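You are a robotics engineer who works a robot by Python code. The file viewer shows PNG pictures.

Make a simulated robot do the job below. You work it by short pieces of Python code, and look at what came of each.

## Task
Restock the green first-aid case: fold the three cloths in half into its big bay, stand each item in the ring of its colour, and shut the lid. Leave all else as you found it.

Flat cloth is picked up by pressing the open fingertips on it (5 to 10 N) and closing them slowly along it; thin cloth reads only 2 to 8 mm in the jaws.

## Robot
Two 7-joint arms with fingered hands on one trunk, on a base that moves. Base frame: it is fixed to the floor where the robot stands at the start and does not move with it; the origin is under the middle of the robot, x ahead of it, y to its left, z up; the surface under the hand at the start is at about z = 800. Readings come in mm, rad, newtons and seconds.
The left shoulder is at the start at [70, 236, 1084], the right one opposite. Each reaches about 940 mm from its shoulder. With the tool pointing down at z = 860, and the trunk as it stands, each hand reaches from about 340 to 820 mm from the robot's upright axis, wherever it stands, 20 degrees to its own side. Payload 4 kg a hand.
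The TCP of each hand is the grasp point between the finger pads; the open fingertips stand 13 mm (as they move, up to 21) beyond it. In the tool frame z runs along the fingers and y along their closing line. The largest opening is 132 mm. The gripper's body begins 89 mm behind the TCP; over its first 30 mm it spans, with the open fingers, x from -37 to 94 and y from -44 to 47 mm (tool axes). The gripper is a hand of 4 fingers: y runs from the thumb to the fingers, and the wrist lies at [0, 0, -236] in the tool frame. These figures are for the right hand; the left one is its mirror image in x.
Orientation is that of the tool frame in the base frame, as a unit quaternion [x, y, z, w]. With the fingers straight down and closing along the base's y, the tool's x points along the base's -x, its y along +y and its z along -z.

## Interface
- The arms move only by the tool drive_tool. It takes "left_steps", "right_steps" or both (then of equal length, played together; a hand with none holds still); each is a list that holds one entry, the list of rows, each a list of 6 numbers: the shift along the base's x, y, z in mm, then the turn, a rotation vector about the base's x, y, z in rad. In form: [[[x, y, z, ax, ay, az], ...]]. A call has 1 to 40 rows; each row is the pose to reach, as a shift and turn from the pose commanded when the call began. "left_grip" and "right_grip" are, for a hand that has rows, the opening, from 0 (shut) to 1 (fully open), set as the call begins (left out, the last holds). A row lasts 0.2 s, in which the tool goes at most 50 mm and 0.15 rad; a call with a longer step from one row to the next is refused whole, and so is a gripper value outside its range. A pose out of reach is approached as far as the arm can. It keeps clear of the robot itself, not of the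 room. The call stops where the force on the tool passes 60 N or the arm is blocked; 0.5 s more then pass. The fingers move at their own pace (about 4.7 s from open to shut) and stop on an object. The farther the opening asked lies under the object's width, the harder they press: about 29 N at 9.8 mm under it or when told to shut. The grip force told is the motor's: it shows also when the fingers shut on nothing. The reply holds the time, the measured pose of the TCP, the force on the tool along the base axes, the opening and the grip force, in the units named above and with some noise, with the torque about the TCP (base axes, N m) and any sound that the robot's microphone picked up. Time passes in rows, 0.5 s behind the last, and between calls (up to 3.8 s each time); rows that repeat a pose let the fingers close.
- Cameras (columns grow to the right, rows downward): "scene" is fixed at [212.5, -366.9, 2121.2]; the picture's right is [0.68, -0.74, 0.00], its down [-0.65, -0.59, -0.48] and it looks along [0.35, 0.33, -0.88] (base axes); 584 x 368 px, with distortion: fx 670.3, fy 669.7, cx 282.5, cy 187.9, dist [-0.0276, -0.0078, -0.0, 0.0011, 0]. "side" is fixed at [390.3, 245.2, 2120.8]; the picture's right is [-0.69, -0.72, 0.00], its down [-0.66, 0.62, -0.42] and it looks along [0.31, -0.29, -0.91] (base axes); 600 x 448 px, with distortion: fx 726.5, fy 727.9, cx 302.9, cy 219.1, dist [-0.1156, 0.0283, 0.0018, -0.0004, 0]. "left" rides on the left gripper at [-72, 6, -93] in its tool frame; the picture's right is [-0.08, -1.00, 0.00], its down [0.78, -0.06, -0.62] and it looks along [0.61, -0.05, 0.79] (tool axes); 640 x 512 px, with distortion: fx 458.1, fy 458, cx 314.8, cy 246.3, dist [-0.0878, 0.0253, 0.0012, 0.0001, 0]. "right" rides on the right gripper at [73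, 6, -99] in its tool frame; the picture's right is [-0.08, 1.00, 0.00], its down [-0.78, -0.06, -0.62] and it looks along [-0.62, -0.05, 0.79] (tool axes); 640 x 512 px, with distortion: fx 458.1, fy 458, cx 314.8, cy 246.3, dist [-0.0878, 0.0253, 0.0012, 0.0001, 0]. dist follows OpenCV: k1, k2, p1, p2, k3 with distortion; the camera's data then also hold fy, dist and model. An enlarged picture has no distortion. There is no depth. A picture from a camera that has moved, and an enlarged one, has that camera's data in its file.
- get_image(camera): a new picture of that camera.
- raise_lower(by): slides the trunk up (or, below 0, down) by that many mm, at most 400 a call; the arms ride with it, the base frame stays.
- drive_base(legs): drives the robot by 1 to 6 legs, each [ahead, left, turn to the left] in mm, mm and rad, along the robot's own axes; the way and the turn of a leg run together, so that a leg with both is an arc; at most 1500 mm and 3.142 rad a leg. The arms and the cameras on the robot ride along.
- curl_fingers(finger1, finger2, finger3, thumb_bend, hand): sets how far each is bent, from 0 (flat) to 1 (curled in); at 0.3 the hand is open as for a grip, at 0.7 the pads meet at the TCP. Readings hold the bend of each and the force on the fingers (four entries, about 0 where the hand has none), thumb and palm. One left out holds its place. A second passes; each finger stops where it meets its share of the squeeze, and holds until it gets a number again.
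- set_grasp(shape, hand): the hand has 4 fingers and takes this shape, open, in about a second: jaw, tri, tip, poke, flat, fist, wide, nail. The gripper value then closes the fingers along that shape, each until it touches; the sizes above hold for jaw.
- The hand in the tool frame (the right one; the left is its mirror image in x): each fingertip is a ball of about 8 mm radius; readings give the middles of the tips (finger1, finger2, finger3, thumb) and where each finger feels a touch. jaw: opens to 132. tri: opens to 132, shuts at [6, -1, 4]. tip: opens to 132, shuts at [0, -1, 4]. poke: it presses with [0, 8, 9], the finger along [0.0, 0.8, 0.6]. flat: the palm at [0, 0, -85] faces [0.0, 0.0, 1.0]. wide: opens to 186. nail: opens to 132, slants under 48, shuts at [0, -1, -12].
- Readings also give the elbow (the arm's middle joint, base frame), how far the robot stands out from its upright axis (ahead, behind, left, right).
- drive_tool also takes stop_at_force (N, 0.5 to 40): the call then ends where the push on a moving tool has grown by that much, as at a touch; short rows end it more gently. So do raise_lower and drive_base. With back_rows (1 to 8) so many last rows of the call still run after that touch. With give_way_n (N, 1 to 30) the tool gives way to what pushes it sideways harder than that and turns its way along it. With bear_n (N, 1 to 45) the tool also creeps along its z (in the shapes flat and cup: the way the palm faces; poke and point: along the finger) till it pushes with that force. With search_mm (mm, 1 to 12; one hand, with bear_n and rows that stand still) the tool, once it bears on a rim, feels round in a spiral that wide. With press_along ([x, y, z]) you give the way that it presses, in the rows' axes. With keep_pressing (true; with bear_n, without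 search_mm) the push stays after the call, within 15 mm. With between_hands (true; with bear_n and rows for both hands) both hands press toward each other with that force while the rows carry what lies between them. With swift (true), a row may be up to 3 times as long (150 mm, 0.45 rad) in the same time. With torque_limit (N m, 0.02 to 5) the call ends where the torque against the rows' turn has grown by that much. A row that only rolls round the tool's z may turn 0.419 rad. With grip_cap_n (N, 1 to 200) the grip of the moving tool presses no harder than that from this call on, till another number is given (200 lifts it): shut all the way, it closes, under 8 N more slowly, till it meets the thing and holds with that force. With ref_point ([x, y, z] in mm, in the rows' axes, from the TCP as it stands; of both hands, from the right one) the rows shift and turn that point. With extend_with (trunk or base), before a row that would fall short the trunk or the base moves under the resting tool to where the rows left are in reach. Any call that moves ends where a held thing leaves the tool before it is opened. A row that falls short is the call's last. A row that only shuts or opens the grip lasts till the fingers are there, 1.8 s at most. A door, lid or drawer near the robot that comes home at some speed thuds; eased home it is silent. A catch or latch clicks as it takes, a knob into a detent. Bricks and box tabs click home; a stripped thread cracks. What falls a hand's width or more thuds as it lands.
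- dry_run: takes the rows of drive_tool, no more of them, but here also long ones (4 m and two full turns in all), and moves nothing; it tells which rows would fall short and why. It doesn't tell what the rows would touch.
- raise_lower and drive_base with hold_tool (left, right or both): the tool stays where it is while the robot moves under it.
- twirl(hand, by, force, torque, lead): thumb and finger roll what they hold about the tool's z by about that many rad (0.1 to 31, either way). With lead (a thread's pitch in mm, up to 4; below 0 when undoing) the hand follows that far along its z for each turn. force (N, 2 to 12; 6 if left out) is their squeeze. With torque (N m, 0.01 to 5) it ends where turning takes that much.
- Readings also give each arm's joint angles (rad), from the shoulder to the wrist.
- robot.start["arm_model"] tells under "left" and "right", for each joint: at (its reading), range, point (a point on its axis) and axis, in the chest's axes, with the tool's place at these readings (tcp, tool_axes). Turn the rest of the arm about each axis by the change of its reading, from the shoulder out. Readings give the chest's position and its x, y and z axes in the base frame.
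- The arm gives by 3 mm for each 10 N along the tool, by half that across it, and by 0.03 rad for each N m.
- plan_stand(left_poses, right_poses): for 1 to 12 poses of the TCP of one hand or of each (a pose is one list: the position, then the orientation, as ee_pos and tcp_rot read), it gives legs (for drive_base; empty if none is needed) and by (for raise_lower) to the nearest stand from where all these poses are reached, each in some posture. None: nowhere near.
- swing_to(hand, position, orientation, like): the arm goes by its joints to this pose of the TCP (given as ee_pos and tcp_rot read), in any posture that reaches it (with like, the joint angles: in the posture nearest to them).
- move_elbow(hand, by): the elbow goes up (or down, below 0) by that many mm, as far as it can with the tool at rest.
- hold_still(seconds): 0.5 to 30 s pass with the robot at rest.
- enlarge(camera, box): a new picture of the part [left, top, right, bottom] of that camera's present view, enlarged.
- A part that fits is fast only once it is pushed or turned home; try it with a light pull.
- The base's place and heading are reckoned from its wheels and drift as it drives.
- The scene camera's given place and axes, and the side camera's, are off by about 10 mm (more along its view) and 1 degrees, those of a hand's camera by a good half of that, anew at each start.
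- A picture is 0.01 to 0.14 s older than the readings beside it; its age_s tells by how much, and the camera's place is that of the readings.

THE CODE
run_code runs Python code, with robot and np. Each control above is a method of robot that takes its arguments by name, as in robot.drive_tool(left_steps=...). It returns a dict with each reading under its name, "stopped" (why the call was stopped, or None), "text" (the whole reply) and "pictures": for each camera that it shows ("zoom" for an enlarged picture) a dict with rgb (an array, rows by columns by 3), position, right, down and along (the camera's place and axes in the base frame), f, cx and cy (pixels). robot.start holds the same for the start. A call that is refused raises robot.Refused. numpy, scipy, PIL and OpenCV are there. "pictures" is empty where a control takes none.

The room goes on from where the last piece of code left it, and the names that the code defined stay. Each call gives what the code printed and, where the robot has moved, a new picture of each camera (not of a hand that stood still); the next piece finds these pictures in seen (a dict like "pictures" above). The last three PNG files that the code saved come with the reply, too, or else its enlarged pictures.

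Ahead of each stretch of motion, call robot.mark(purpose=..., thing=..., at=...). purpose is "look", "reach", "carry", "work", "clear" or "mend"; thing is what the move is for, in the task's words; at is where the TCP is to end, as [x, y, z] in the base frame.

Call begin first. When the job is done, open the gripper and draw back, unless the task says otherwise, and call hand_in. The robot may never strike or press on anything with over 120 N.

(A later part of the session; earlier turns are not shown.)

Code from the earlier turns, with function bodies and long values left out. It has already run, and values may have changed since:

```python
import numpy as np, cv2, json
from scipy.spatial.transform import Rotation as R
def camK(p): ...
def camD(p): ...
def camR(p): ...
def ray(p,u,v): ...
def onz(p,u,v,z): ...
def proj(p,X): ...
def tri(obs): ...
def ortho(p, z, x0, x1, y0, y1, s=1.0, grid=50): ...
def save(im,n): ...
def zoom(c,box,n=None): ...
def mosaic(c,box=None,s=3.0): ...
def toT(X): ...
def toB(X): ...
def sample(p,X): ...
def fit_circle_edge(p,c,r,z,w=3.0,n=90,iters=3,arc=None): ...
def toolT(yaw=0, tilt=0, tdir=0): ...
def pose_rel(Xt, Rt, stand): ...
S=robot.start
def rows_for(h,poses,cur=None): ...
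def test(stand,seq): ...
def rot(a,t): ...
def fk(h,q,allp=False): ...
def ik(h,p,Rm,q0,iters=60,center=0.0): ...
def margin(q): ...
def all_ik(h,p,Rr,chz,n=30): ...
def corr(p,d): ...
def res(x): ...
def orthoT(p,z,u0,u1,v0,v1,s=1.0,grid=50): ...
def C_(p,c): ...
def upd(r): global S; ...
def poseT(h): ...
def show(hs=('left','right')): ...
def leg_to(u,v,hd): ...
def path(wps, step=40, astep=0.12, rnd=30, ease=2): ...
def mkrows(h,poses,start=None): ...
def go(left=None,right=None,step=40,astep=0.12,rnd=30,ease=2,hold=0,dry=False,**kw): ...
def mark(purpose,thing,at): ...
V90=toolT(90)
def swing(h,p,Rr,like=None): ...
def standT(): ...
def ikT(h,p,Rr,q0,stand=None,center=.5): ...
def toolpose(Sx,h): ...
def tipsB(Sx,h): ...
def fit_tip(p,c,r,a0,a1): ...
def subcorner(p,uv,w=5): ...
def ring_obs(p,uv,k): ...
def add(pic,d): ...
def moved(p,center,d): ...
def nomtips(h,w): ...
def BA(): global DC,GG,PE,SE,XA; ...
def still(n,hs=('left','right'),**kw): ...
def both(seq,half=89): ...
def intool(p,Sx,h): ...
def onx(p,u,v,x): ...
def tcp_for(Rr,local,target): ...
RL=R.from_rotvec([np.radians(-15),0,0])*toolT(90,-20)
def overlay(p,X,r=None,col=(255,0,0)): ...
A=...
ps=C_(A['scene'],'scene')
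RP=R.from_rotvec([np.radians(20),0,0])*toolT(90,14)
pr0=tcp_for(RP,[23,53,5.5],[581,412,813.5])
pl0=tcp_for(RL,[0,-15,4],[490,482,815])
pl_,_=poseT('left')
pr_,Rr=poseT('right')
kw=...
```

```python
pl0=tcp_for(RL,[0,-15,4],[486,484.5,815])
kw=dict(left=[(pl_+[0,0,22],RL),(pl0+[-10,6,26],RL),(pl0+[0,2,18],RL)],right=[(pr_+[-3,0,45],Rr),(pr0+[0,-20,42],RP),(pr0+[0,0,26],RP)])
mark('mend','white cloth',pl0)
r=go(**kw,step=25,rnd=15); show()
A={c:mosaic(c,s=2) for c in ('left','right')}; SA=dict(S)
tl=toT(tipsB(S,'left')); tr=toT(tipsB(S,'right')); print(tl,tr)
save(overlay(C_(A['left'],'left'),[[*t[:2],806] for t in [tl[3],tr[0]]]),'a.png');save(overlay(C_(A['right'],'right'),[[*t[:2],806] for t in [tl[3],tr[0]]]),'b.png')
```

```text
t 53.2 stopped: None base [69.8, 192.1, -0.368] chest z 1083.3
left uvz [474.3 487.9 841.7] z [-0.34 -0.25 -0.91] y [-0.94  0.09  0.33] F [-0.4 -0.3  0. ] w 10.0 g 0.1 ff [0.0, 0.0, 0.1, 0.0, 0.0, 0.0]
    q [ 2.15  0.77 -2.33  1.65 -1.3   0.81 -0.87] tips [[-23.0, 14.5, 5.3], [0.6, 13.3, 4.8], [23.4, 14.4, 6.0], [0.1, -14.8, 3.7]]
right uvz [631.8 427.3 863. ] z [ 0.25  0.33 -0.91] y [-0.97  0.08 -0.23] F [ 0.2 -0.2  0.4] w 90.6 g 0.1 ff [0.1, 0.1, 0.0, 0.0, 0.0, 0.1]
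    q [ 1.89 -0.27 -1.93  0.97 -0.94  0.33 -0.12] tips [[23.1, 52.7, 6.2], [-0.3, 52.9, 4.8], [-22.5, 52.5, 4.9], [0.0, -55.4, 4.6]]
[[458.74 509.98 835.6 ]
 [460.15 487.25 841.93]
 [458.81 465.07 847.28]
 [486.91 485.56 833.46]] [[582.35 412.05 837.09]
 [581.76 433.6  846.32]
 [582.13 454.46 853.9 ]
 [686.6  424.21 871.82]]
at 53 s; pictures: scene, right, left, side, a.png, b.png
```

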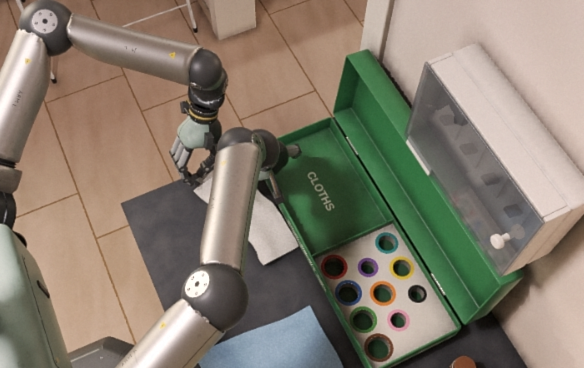

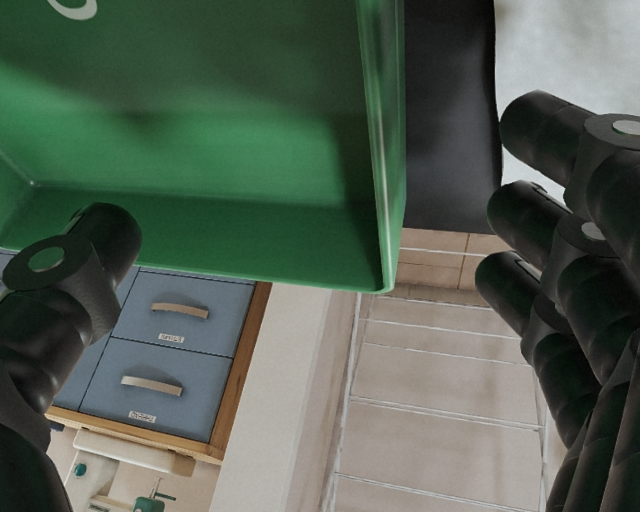

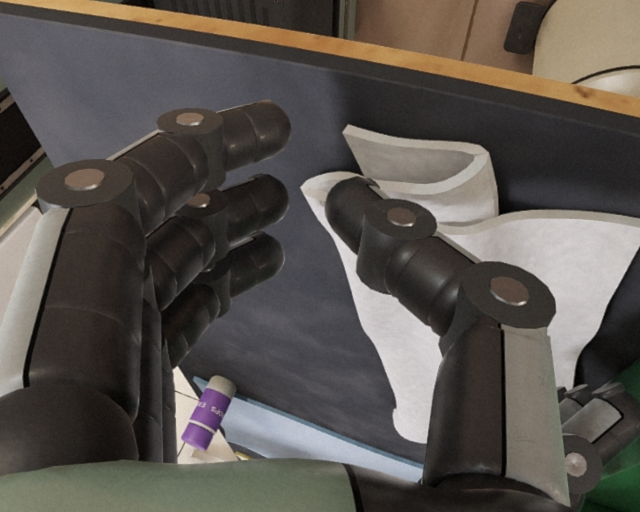

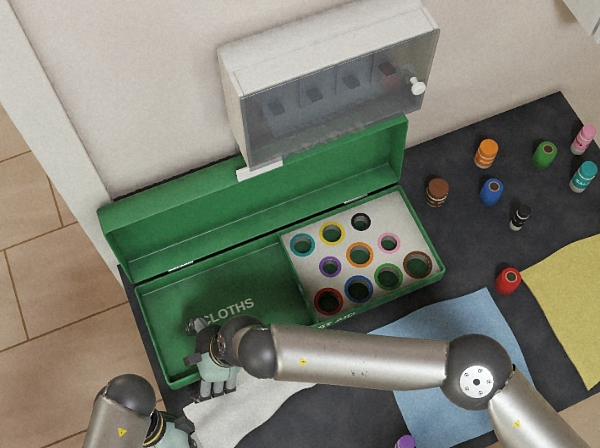

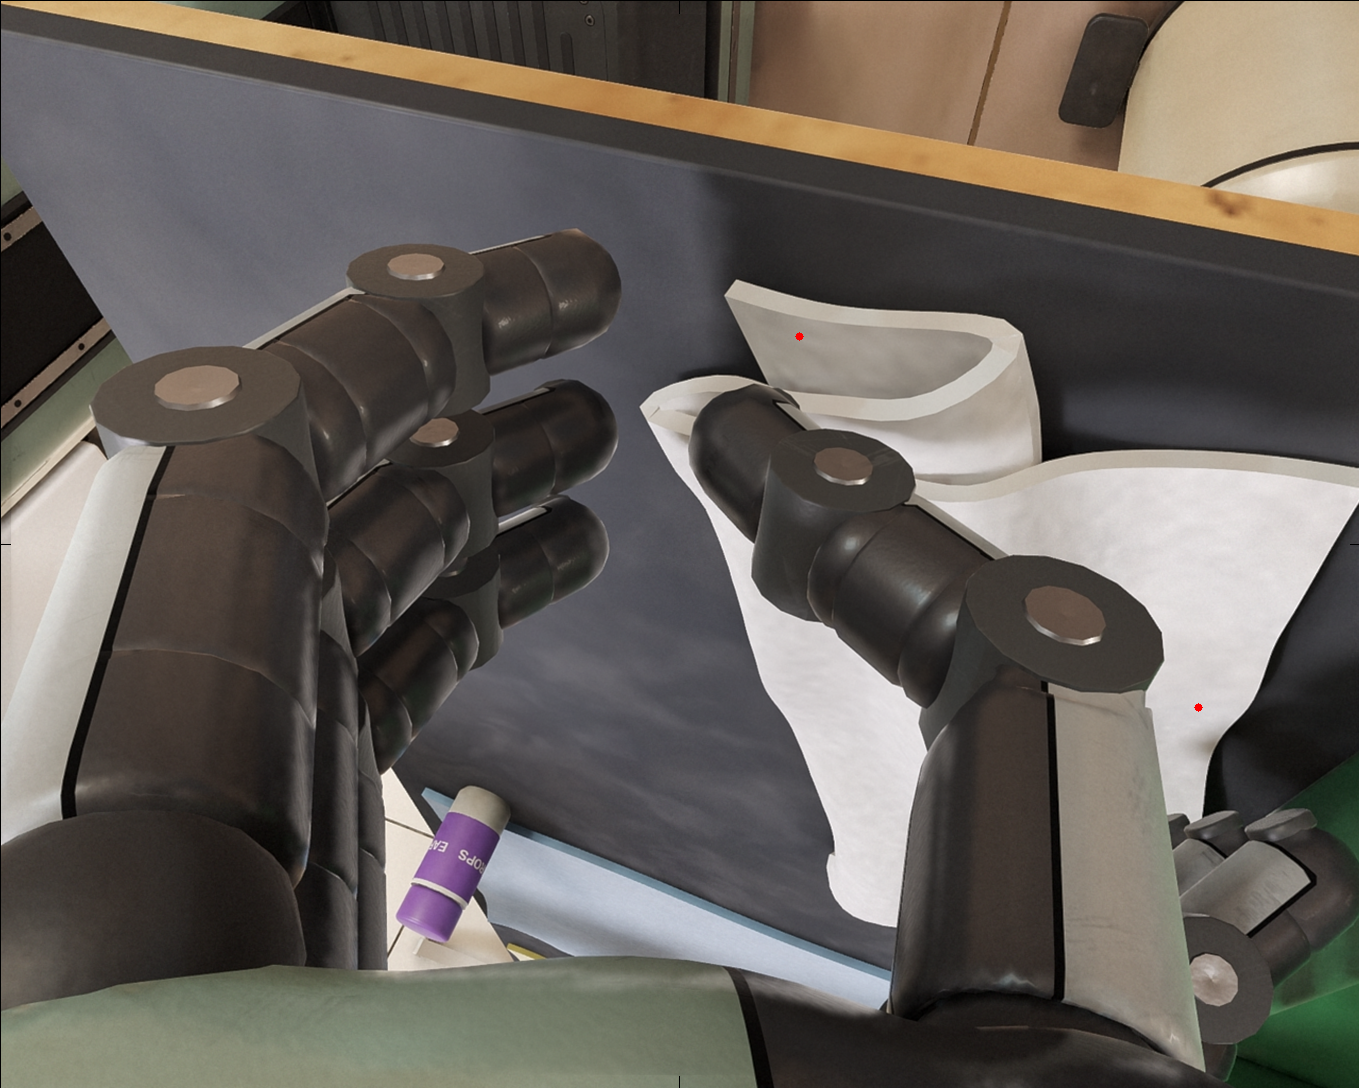

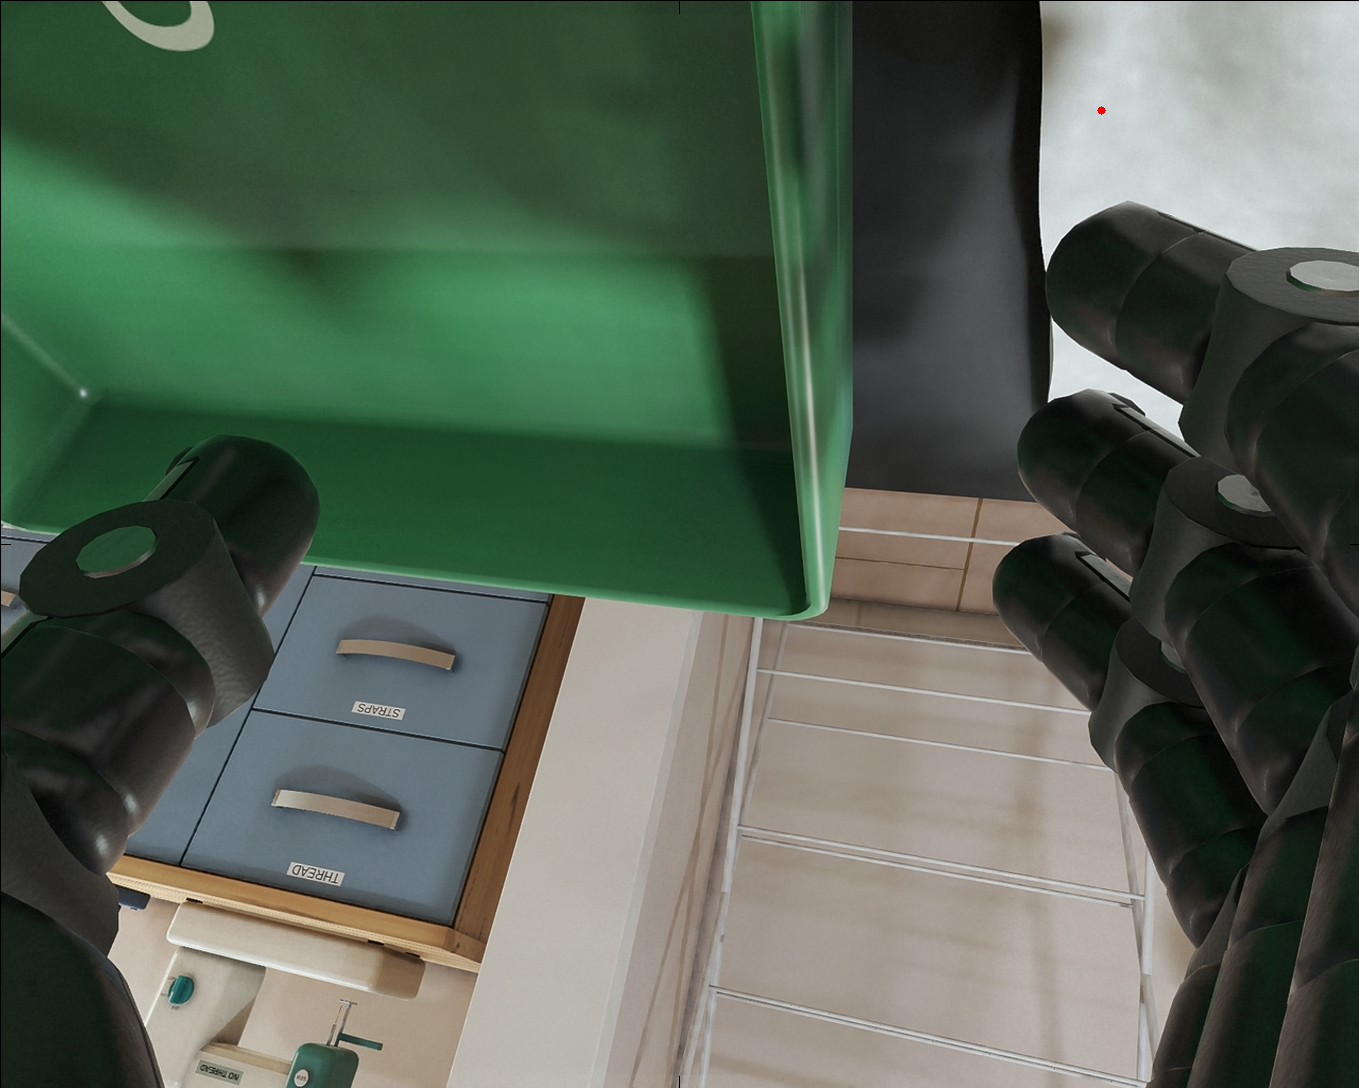

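```python
pl0=tcp_for(RL,[0,-15,4],[487,483.5,815]); pr0=tcp_for(RP,[23,53,5.5],[579.5,414,813.5])
r=go(left=[(pl0+[0,2,8],RL),(pl0+[0,0,0],RL)],right=[(pr0+[0,0,12],RP),(pr0+[0,0,1],RP)],step=12)
r=still(5,bear_n=8,press_along=[0,0,-1]); show()
tl=toT(tipsB(S,'left')); tr=toT(tipsB(S,'right')); print(tl,tr)
pl_,_=poseT('left'); pr_,Rr=poseT('right')
r=go(left=[(pl_+[-50,0,-1],RL)],right=[(pr_,Rr)],step=8,bear_n=8,press_along=[0,0,-1]); show()
A={'left':mosaic('left',[250,100,640,400],s=3),'scene':mosaic('scene',[150,140,320,275],s=5)}; SA=dict(S)
save(A['left']['rgb'],'a.png');save(A['scene']['rgb'],'b.png')
```

```text
t 55.6 stopped: None base [69.9, 192.1, -0.368] chest z 1083.4
left uvz [474.6 485.9 820.9] z [-0.34 -0.24 -0.91] y [-0.94  0.09  0.32] F [ 1.6 -1.2  7.4] w 10.2 g 0.0 ff [0.1, 0.0, 0.0, 0.0, 0.0, 0.0]
    q [ 2.1   0.77 -2.32  1.65 -1.27  0.76 -0.86] tips [[-23.0, 14.5, 5.3], [0.6, 13.3, 4.8], [23.4, 14.4, 6.0], [-0.5, -12.8, 3.2]]
right uvz [629.  429.6 833.6] z [ 0.23  0.34 -0.91] y [-0.97  0.09 -0.22] F [0.5 1.9 7.7] w 90.0 g 0.1 ff [0.0, 0.0, 0.1, 0.1, 0.1, 0.1]
    q [ 1.83 -0.28 -1.95  0.96 -0.92  0.31 -0.12] tips [[23.0, 52.4, 4.7], [-0.3, 52.9, 4.8], [-22.5, 52.5, 4.9], [0.0, -55.4, 4.6]]
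[[459.38 508.21 814.94]
 [460.49 485.39 820.99]
 [458.87 463.16 826.04]
 [485.61 484.41 813.7 ]] [[579.01 414.08 809.94]
 [578.65 436.02 817.8 ]
 [579.16 456.85 825.47]
 [683.9  426.48 841.47]]
t 57.9 stopped: None base [69.7, 192.1, -0.368] chest z 1083.4
left uvz [422.8 486.3 819.9] z [-0.35 -0.24 -0.91] y [-0.94  0.09  0.34] F [-1.2  0.4  1.8] w 8.1 g 0.2 ff [0.1, 0.0, 0.1, 0.0, 1.6, 0.1]
    q [ 2.15  0.9  -2.29  1.86 -1.28  0.69 -0.76] tips [[-23.0, 14.5, 5.3], [0.6, 13.3, 4.8], [23.4, 14.4, 6.0], [0.2, -11.7, 2.8]]
right uvz [629.3 429.8 833.6] z [ 0.24  0.33 -0.91] y [-0.97  0.09 -0.22] F [2.2 1.1 7.7] w 90.0 g 0.1 ff [0.0, 0.1, 0.1, 0.0, 0.1, 0.0]
    q [ 1.84 -0.28 -1.95  0.96 -0.92  0.31 -0.12] tips [[23.0, 52.4, 4.7], [-0.3, 52.9, 4.8], [-22.5, 52.5, 4.9], [0.0, -55.4, 4.6]]
at 58 s; pictures: scene, right, left, side, a.png, b.png
```

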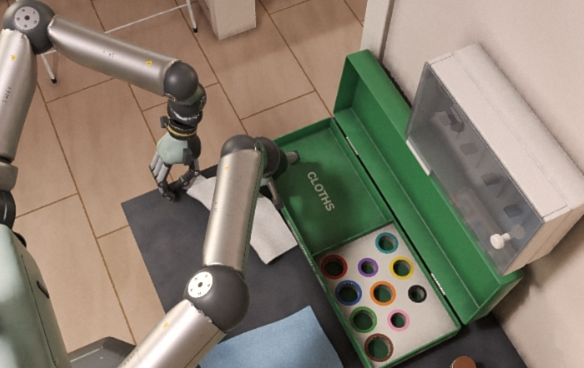

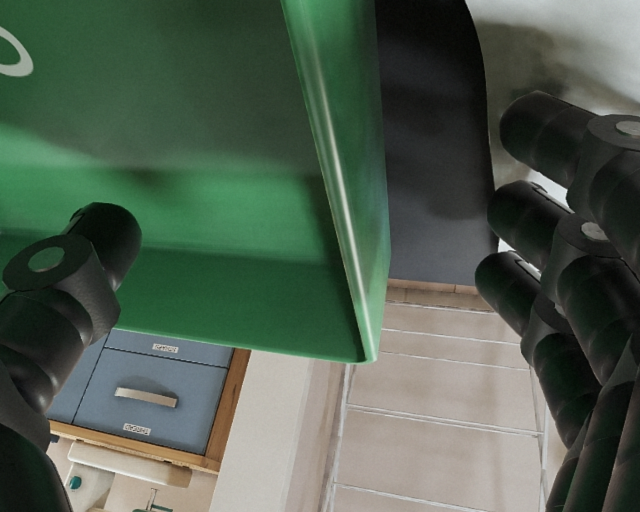

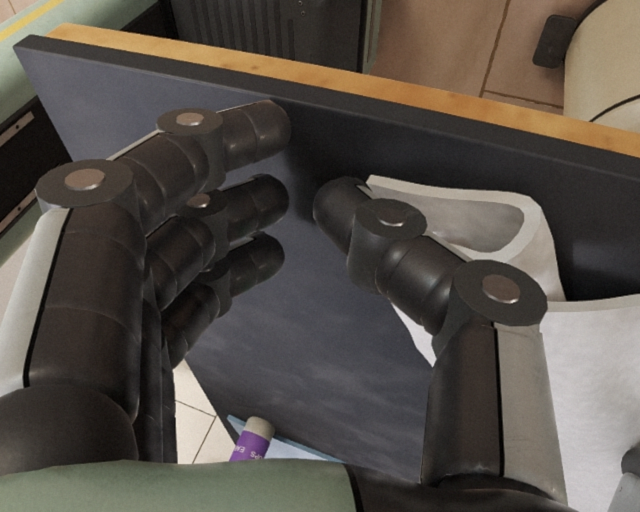

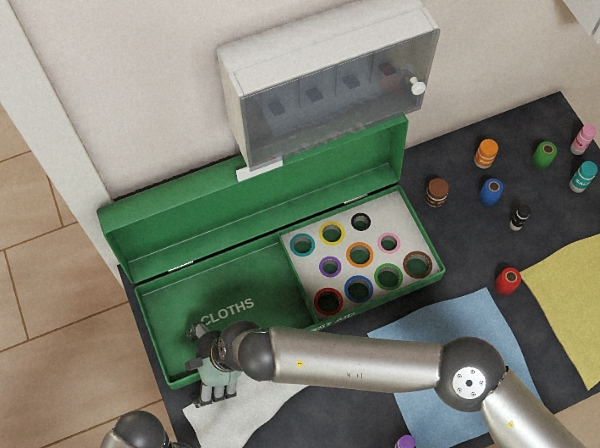

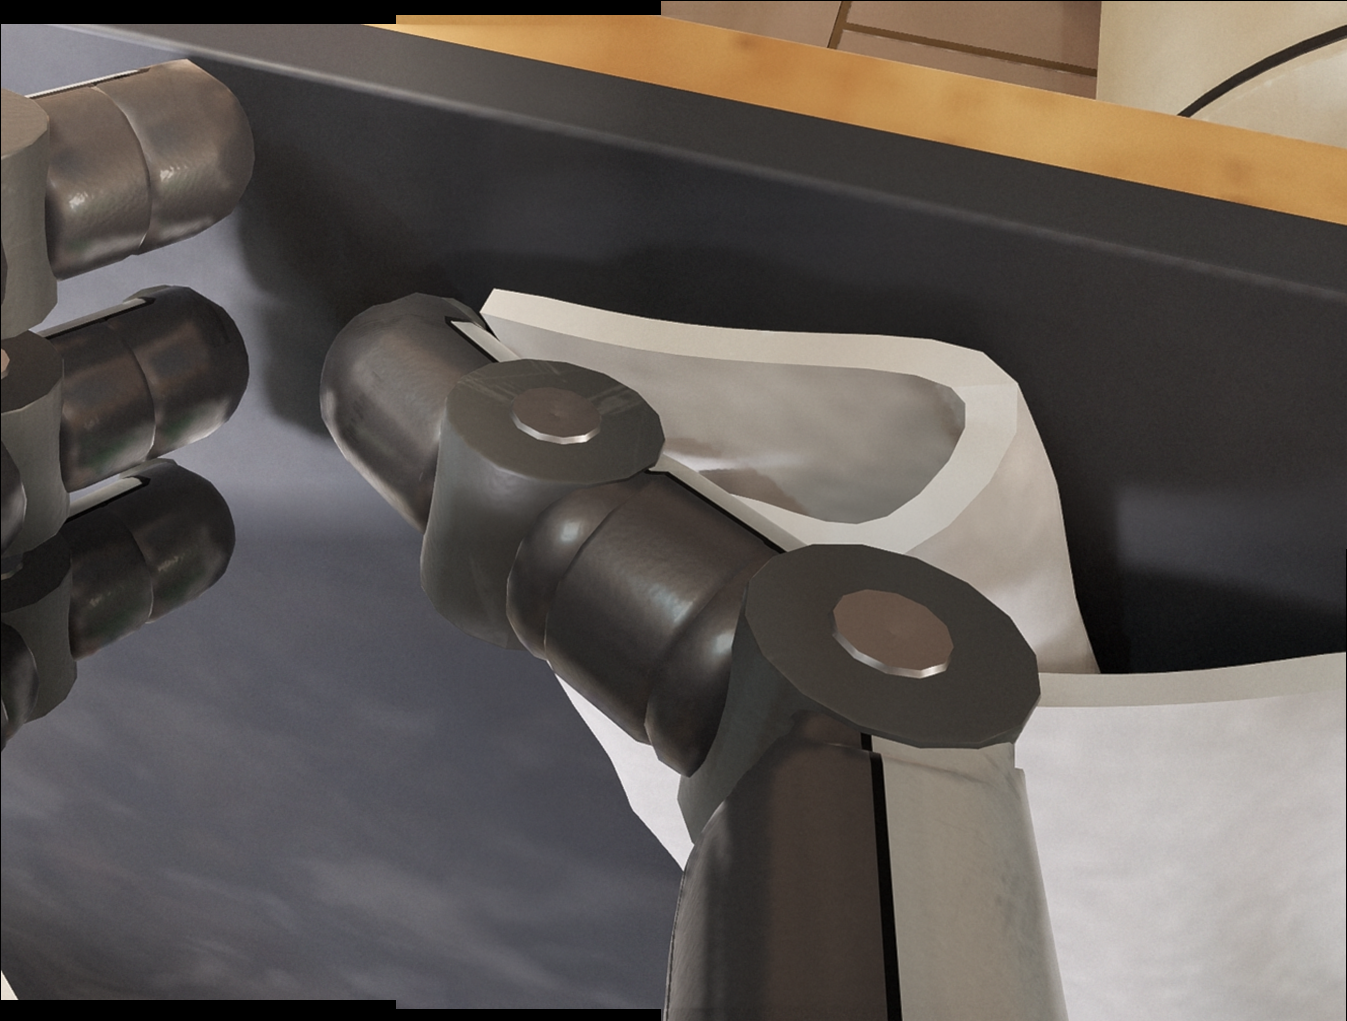

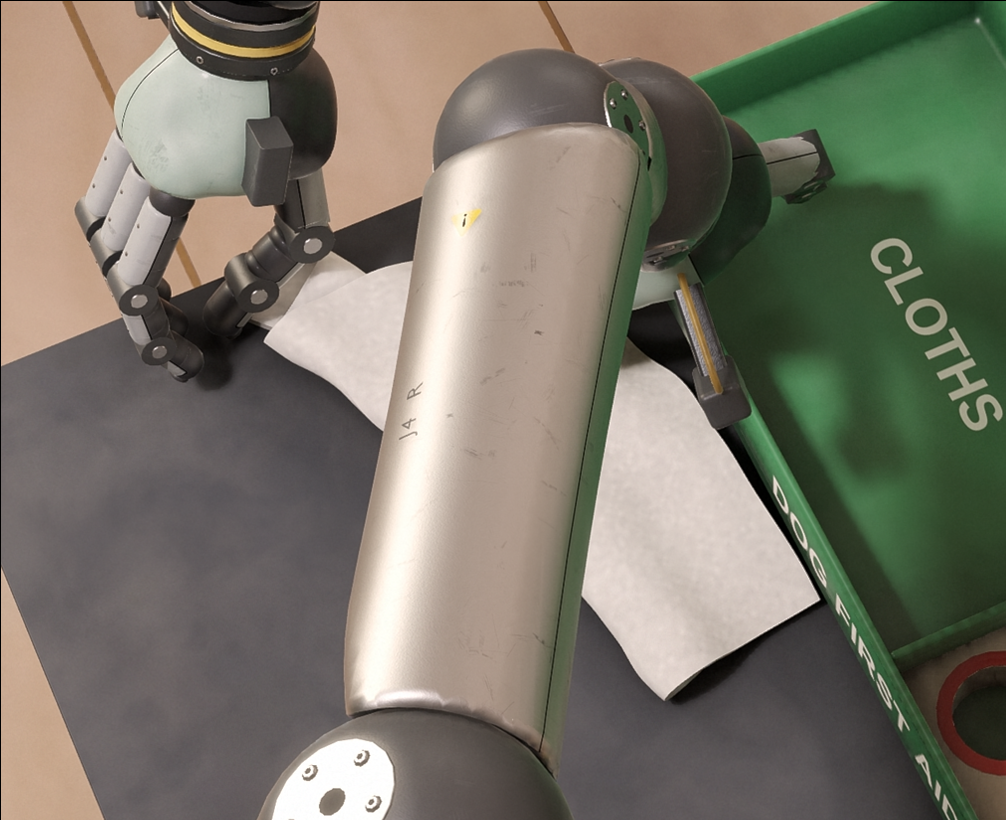

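```python
pl_,_=poseT('left'); pr_,Rr=poseT('right')
kw=dict(left=[(pl_+[-4,0,35],RL),([500,470,895],toolT(90,-5)),([540,458,895],V90)],right=[(pr_+[-3,-10,45],Rr),([590,320,900],toolT(90,5)),([558,268,895],V90)])
go(**kw,dry=True,step=25)
mark('mend','white cloth',[558,268,895])
r=go(**kw,step=28,rnd=25,left_grip=44/132,right_grip=54/132); show()
A={c:mosaic(c,s=2) for c in ('left','right')}; SA=dict(S)
A['side']=mosaic('side',[150,320,340,448],s=6)
save(A['left']['rgb'],'a.png');save(A['right']['rgb'],'b.png');save(orthoT(C_(A['left'],'left'),806,420,640,330,530,5,25),'c.png')
```

```text
11 rows; ['every row is in reach', 'left fingertips at the last pose, as now bent (base frame): [[665.0, 257.0, 889.0], [658.0, 235.0, 889.0], [649.0, 214.0, 888.0], [681.0, 226.0, 891.0]]']
t 60.3 stopped: None base [69.9, 192.1, -0.368] chest z 1083.9
left uvz [541.  458.2 894.6] z [-0.  0. -1.] y [-1. -0.  0.] F [-0.7  0.2  0. ] w 42.9 g 0.1 ff [0.0, 0.0, 0.0, 0.0, 0.0, 0.0]
    q [ 2.26  0.66 -2.2   1.76 -1.31  0.48 -0.58] tips [[-22.8, 30.5, 5.4], [-0.2, 30.0, 5.6], [22.6, 30.0, 6.0], [0.5, -31.6, 4.2]]
right uvz [558.1 267.8 892.2] z [ 0.01 -0.   -1.  ] y [-1.   -0.   -0.01] F [0.2 0.1 0. ] w 53.2 g 0.1 ff [0.0, 0.1, 0.0, 0.0, 0.1, 0.0]
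    q [ 2.1  -0.12 -2.03  1.25 -1.24  0.65 -0.21] tips [[23.0, 34.5, 6.0], [0.0, 35.5, 5.0], [-23.4, 35.3, 5.3], [0.0, -35.5, 4.2]]
at 60 s; pictures: scene, right, left, side, a.png, b.png, c.png
```

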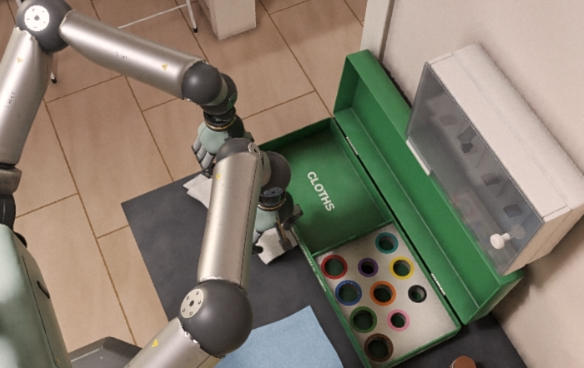

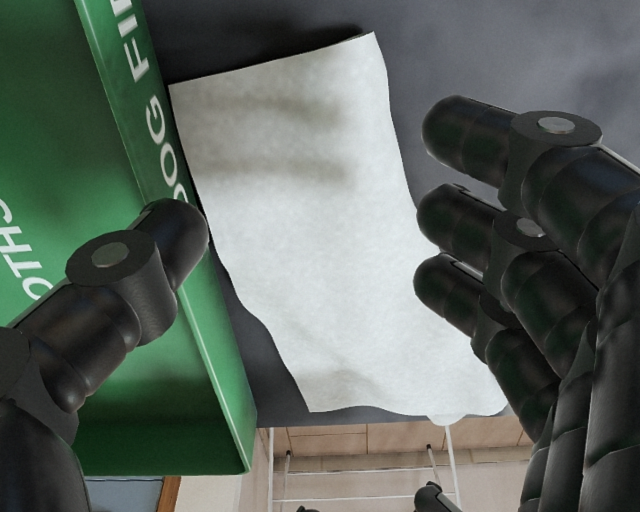

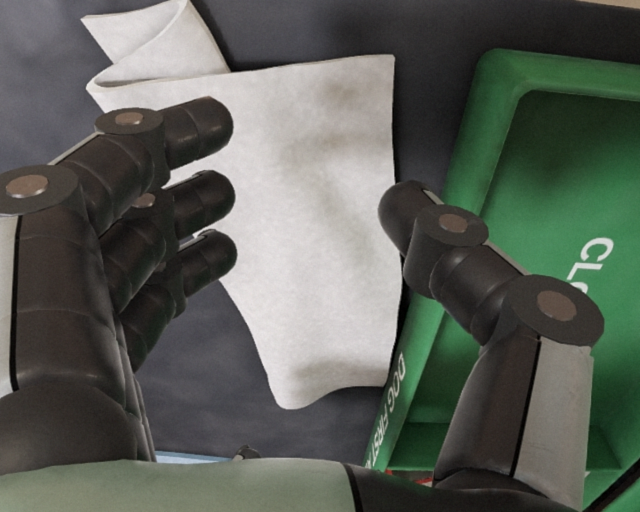

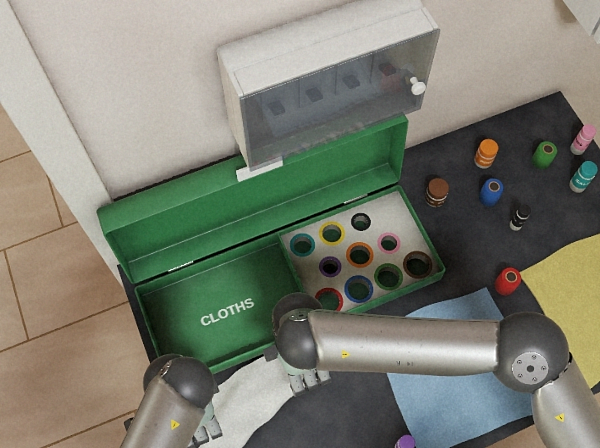

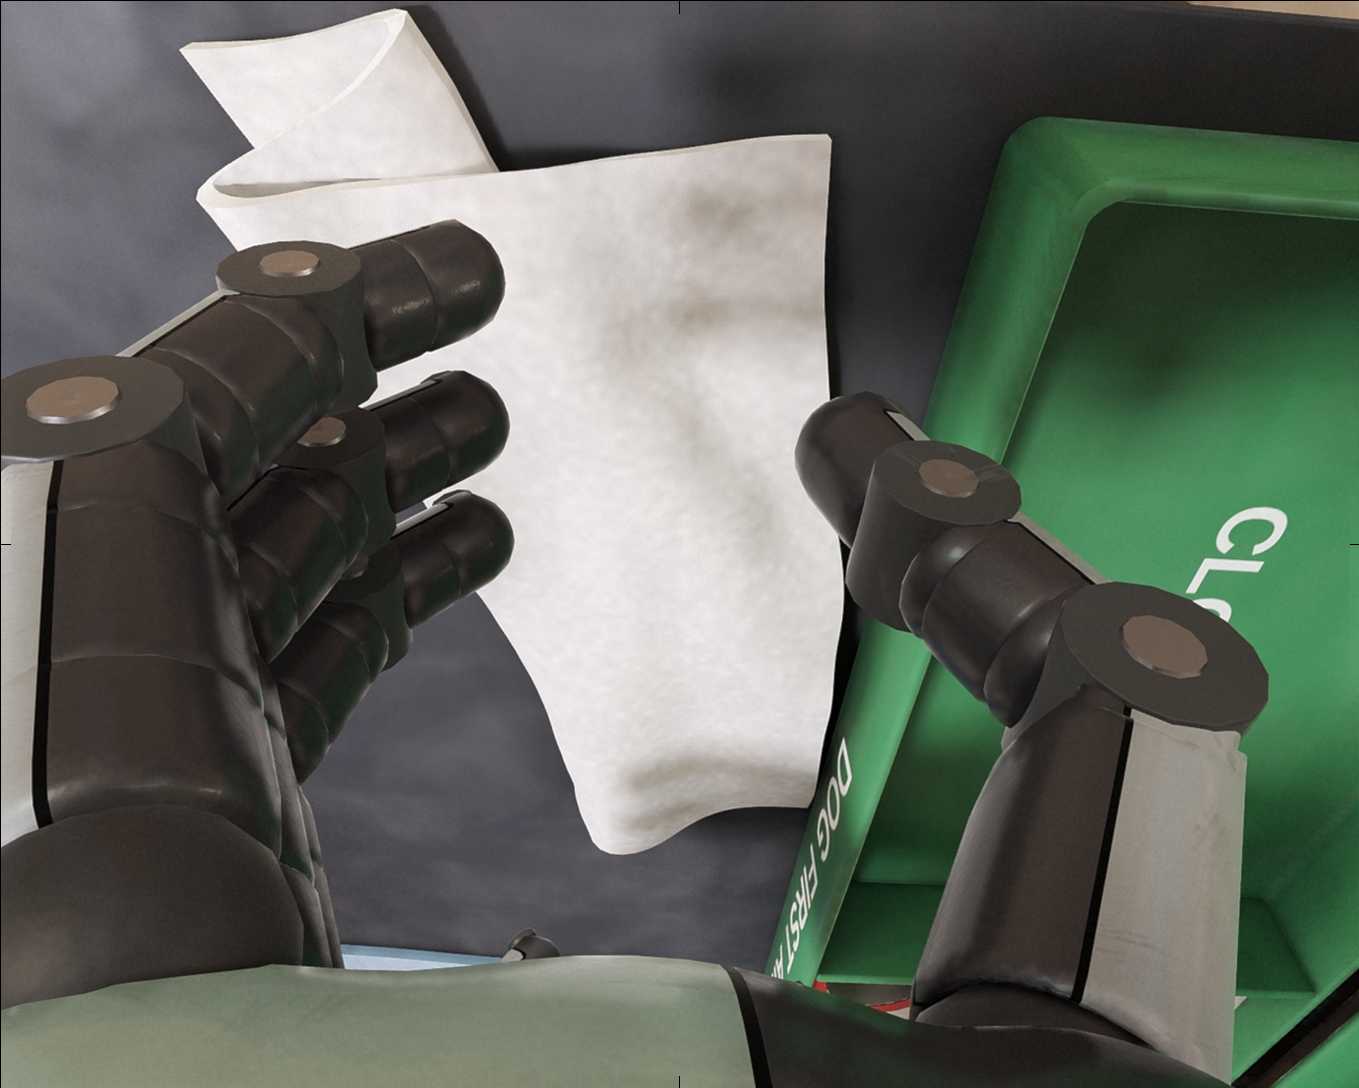

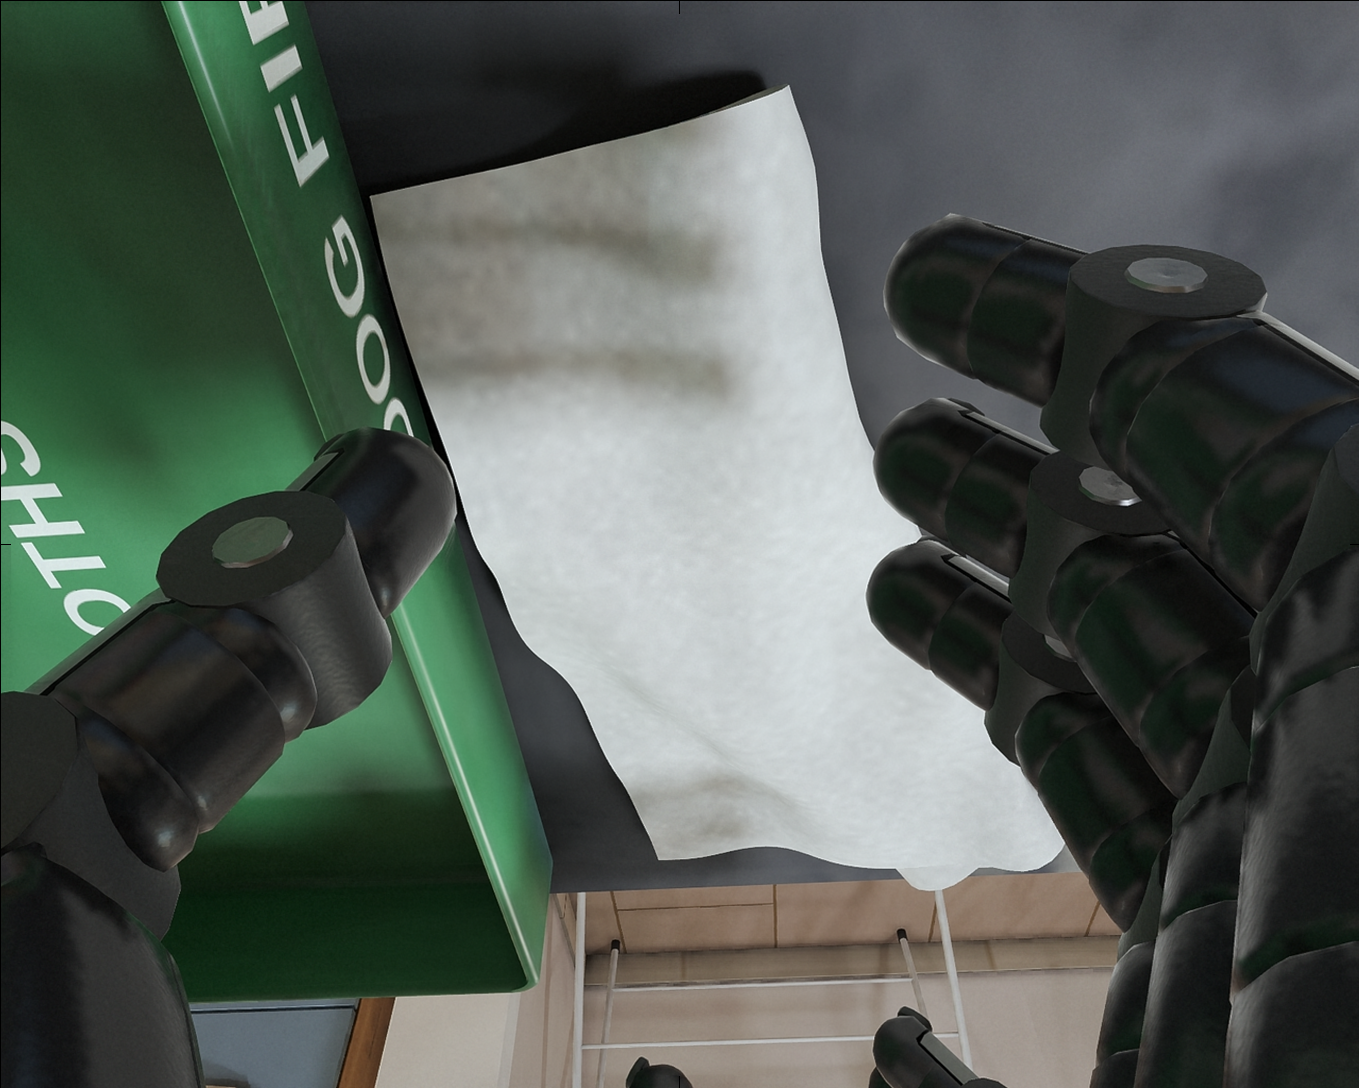

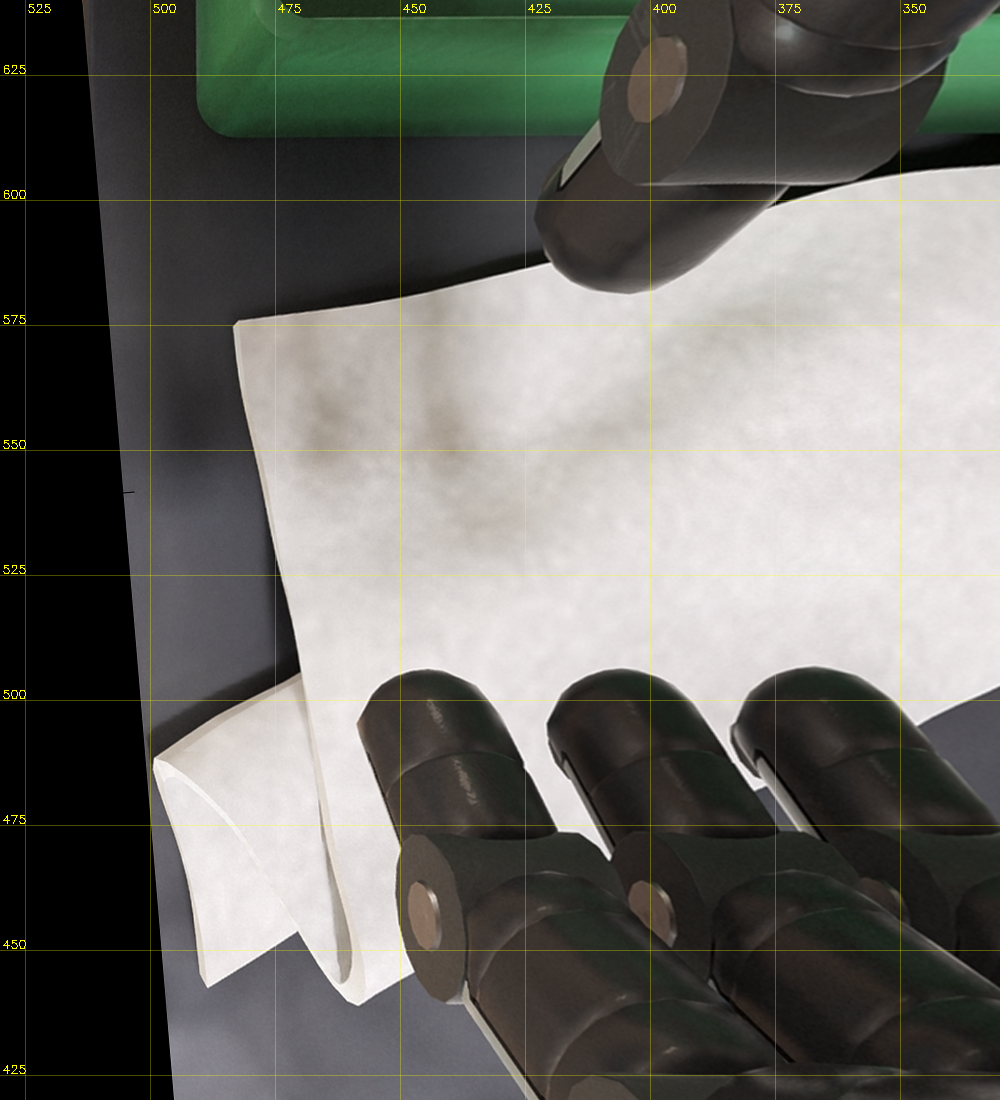

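```python
pr=C_(A['right'],'right'); pl=C_(A['left'],'left')
for nm,o in {'topR':[(pr,371,196),(pl,812,806)],'topL':[(pr,658,859),(pl,831,139)]}.items():
    X,e=tri(o); print(nm,toT(X),np.round(e,1))
print([toT(onz(pr,*uv,z)).round(1) for uv,z in [((371,196),806),((560,155),806),((790,86),812),((818,180),812),((835,330),812),((420,385),808)]])
RLv=toolT(26)
cl=np.array([560,436,0.])  # midpoint between the tips
yl=RLv.apply([0,1,0]); print(yl)
tl_=cl+yl*0.9
go(left=[([*tl_[:2],850],RLv),([*tl_[:2],819],RLv),([*tl_[:2],1030],RLv)],right=[([565,259,850],V90),([565,259,819],V90),([565,259,1030],V90)],dry=True);
save(orthoT(pr,806,490,640,200,400,5,25),'c.png')
```

```text
topR [612.92 253.42 808.85] [0. 0.]
topL [576.13 482.51 806.06] [0.2 0.2]
[array([613.9, 254.3, 806. ]), array([576.5, 249.2, 806. ]), array([534.2, 238.9, 812. ]), array([529. , 255.2, 812. ]), array([524.7, 285.5, 812. ]), array([613.6, 294.5, 808. ])]
[-0.44  0.9   0.  ]
18 rows; ['every row is in reach', 'left fingertips at the last pose, as now bent (base frame): [[700.0, 235.0, 1024.0], [677.0, 234.0, 1024.0], [654.0, 232.0, 1023.0], [682.0, 172.0, 1026.0]]']
at 60 s; pictures: scene, side, c.png
```

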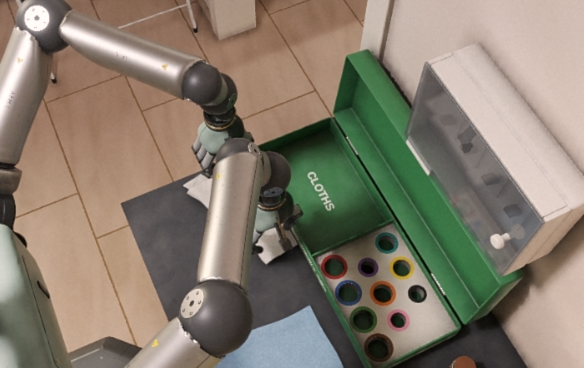

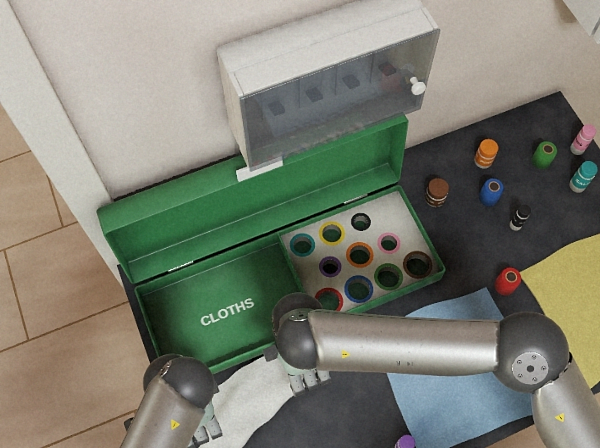

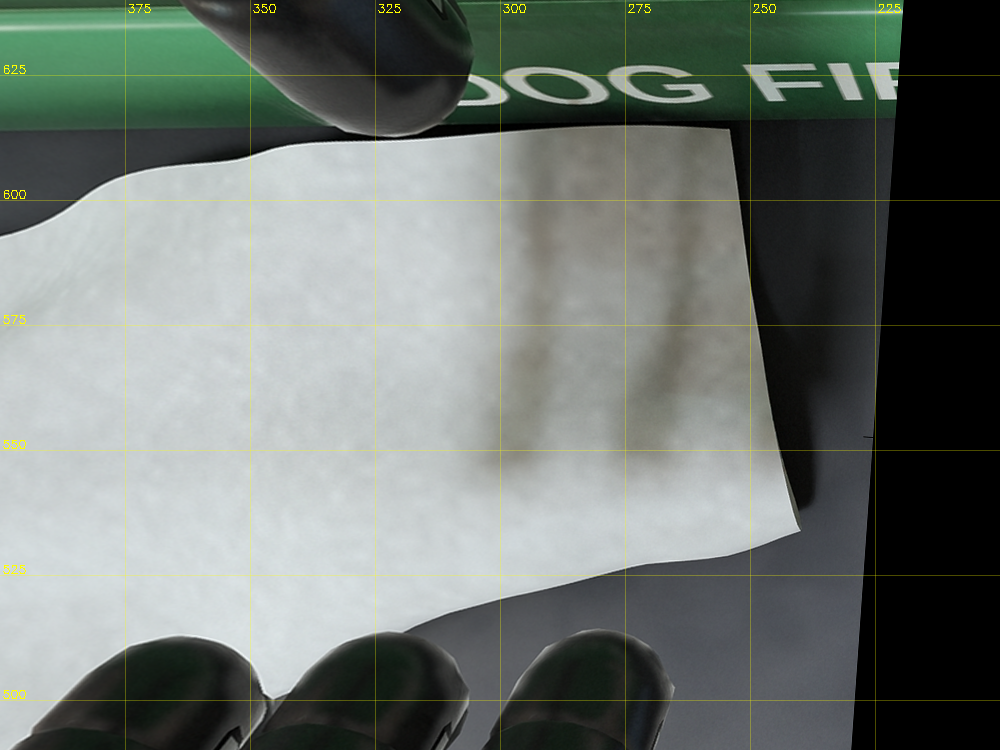

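```python
RRm=toolT(90,-2.5)
mark('mend','white cloth',[564,266,819])
r=go(left=[([*tl_[:2],850],RLv),([*tl_[:2],823],RLv)],right=[([564,266,852],RRm),([564,266,826],RRm)],step=20,left_grip=51/132,right_grip=42/132)
r=still(5,bear_n=7); show()
def cop(h):
    F=toT(S[h+'_contact_force']); M=toT(S[h+'_moment'])*1000
    z=-13; return np.array([(z*F[0]-M[1])/F[2],(M[0]+z*F[1])/F[2]])
print(cop('left'),cop('right')); print(toT(tipsB(S,'left')),toT(tipsB(S,'right')))
```

```text
t 64.6 stopped: None base [69.8, 192.1, -0.368] chest z 1083.6
left uvz [559.1 436.  817.7] z [-0. -0. -1.] y [-0.44  0.9  -0.  ] F [-0.7  0.4  6.8] w 50.2 g 0.0 ff [0.0, 0.0, 0.0, 0.1, 0.0, 0.0]
    q [ 2.09  0.59 -2.23  1.7  -1.17  0.38 -1.64] tips [[-23.1, 32.6, 4.9], [0.7, 32.8, 4.7], [22.0, 32.7, 4.6], [-0.5, -34.6, 4.6]]
right uvz [561.9 266.3 825.1] z [-0.04  0.   -1.  ] y [-1.   -0.    0.04] F [-4.6 -0.8  6.5] w 42.1 g 0.1 ff [0.1, 0.1, 0.1, 0.0, 6.6, 0.0]
    q [ 1.97 -0.14 -2.08  1.21 -1.18  0.61 -0.22] tips [[23.3, 28.5, 5.5], [0.0, 28.7, 4.6], [-23.0, 29.3, 5.3], [-0.2, -30.9, 4.1]]
[-0.45 15.95] [58.06 -0.78]
[[565.4  475.45 812.65]
 [543.96 465.12 812.94]
 [524.89 455.62 813.13]
 [574.8  405.18 813.16]] [[533.29 242.86 820.59]
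 [533.02 266.15 821.6 ]
 [532.3  289.15 821.03]
 [592.6  266.61 819.82]]
at 65 s; pictures: scene, right, left, side
```

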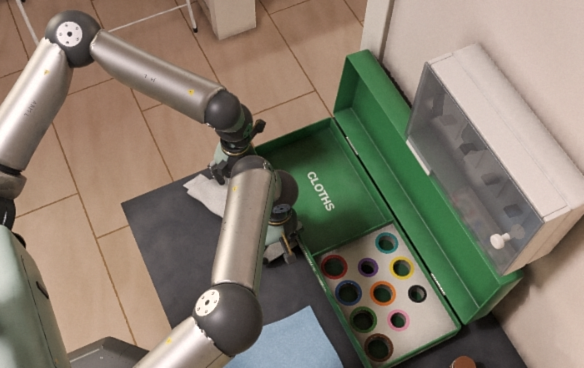

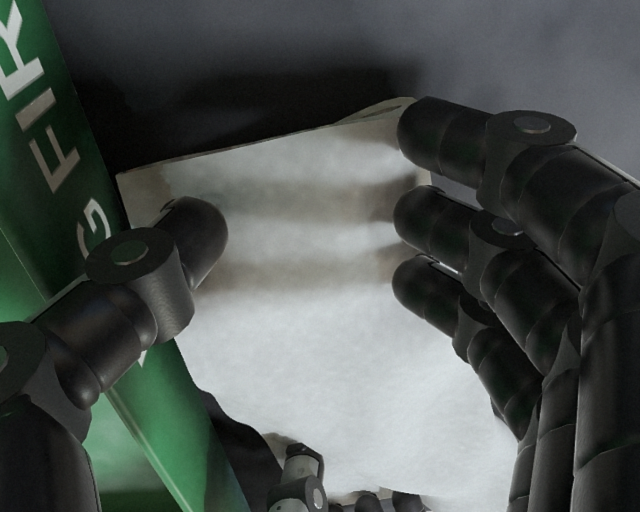

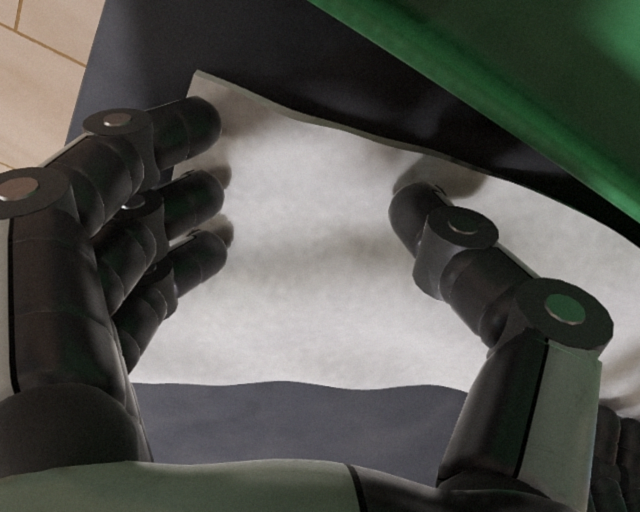

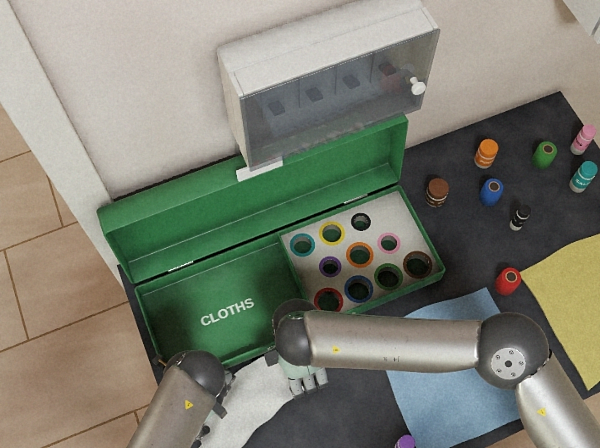

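```python
r=go(right=[([556.5,266,823],toolT(90,-1.0))],step=8)
r=still(4,bear_n=7); show()
print(cop('left'),cop('right')); print(toT(tipsB(S,'left')),toT(tipsB(S,'right')))
```

```text
t 66.4 stopped: None base [69.9, 192.1, -0.368] chest z 1083.6
left uvz [559.2 436.1 817.5] z [-0.01 -0.   -1.  ] y [-0.44  0.9   0.  ] F [-0.8  0.2  6.2] w 51.4 g 0.0 ff [0.0, 0.0, 0.0, 0.0, 0.0, 0.1]
    q [ 2.09  0.59 -2.23  1.7  -1.17  0.38 -1.64] tips [[-23.1, 32.6, 4.9], [0.7, 32.8, 4.7], [24.0, 33.5, 4.7], [0.1, -34.9, 3.1]]
right uvz [558.2 265.9 817.9] z [-0.02 -0.   -1.  ] y [-1.    0.    0.02] F [-0.8 -0.5  6.5] w 37.4 g 1.1 ff [0.0, 0.0, 0.0, 0.0, 0.1, 0.1]
    q [ 1.97 -0.13 -2.07  1.24 -1.17  0.56 -0.19] tips [[24.1, 26.2, 5.0], [-0.4, 25.0, 4.7], [-22.6, 27.3, 4.8], [-0.5, -28.6, 2.8]]
[-2.86 20.26] [-3.81 10.5 ]
[[565.48 475.49 812.47]
 [544.04 465.16 812.81]
 [522.82 455.5  812.95]
 [574.48 404.69 814.39]] [[531.82 241.81 813.55]
 [533.06 266.31 813.81]
 [530.78 288.52 813.76]
 [586.69 266.35 814.4 ]]
at 66 s; pictures: scene, right, side
```

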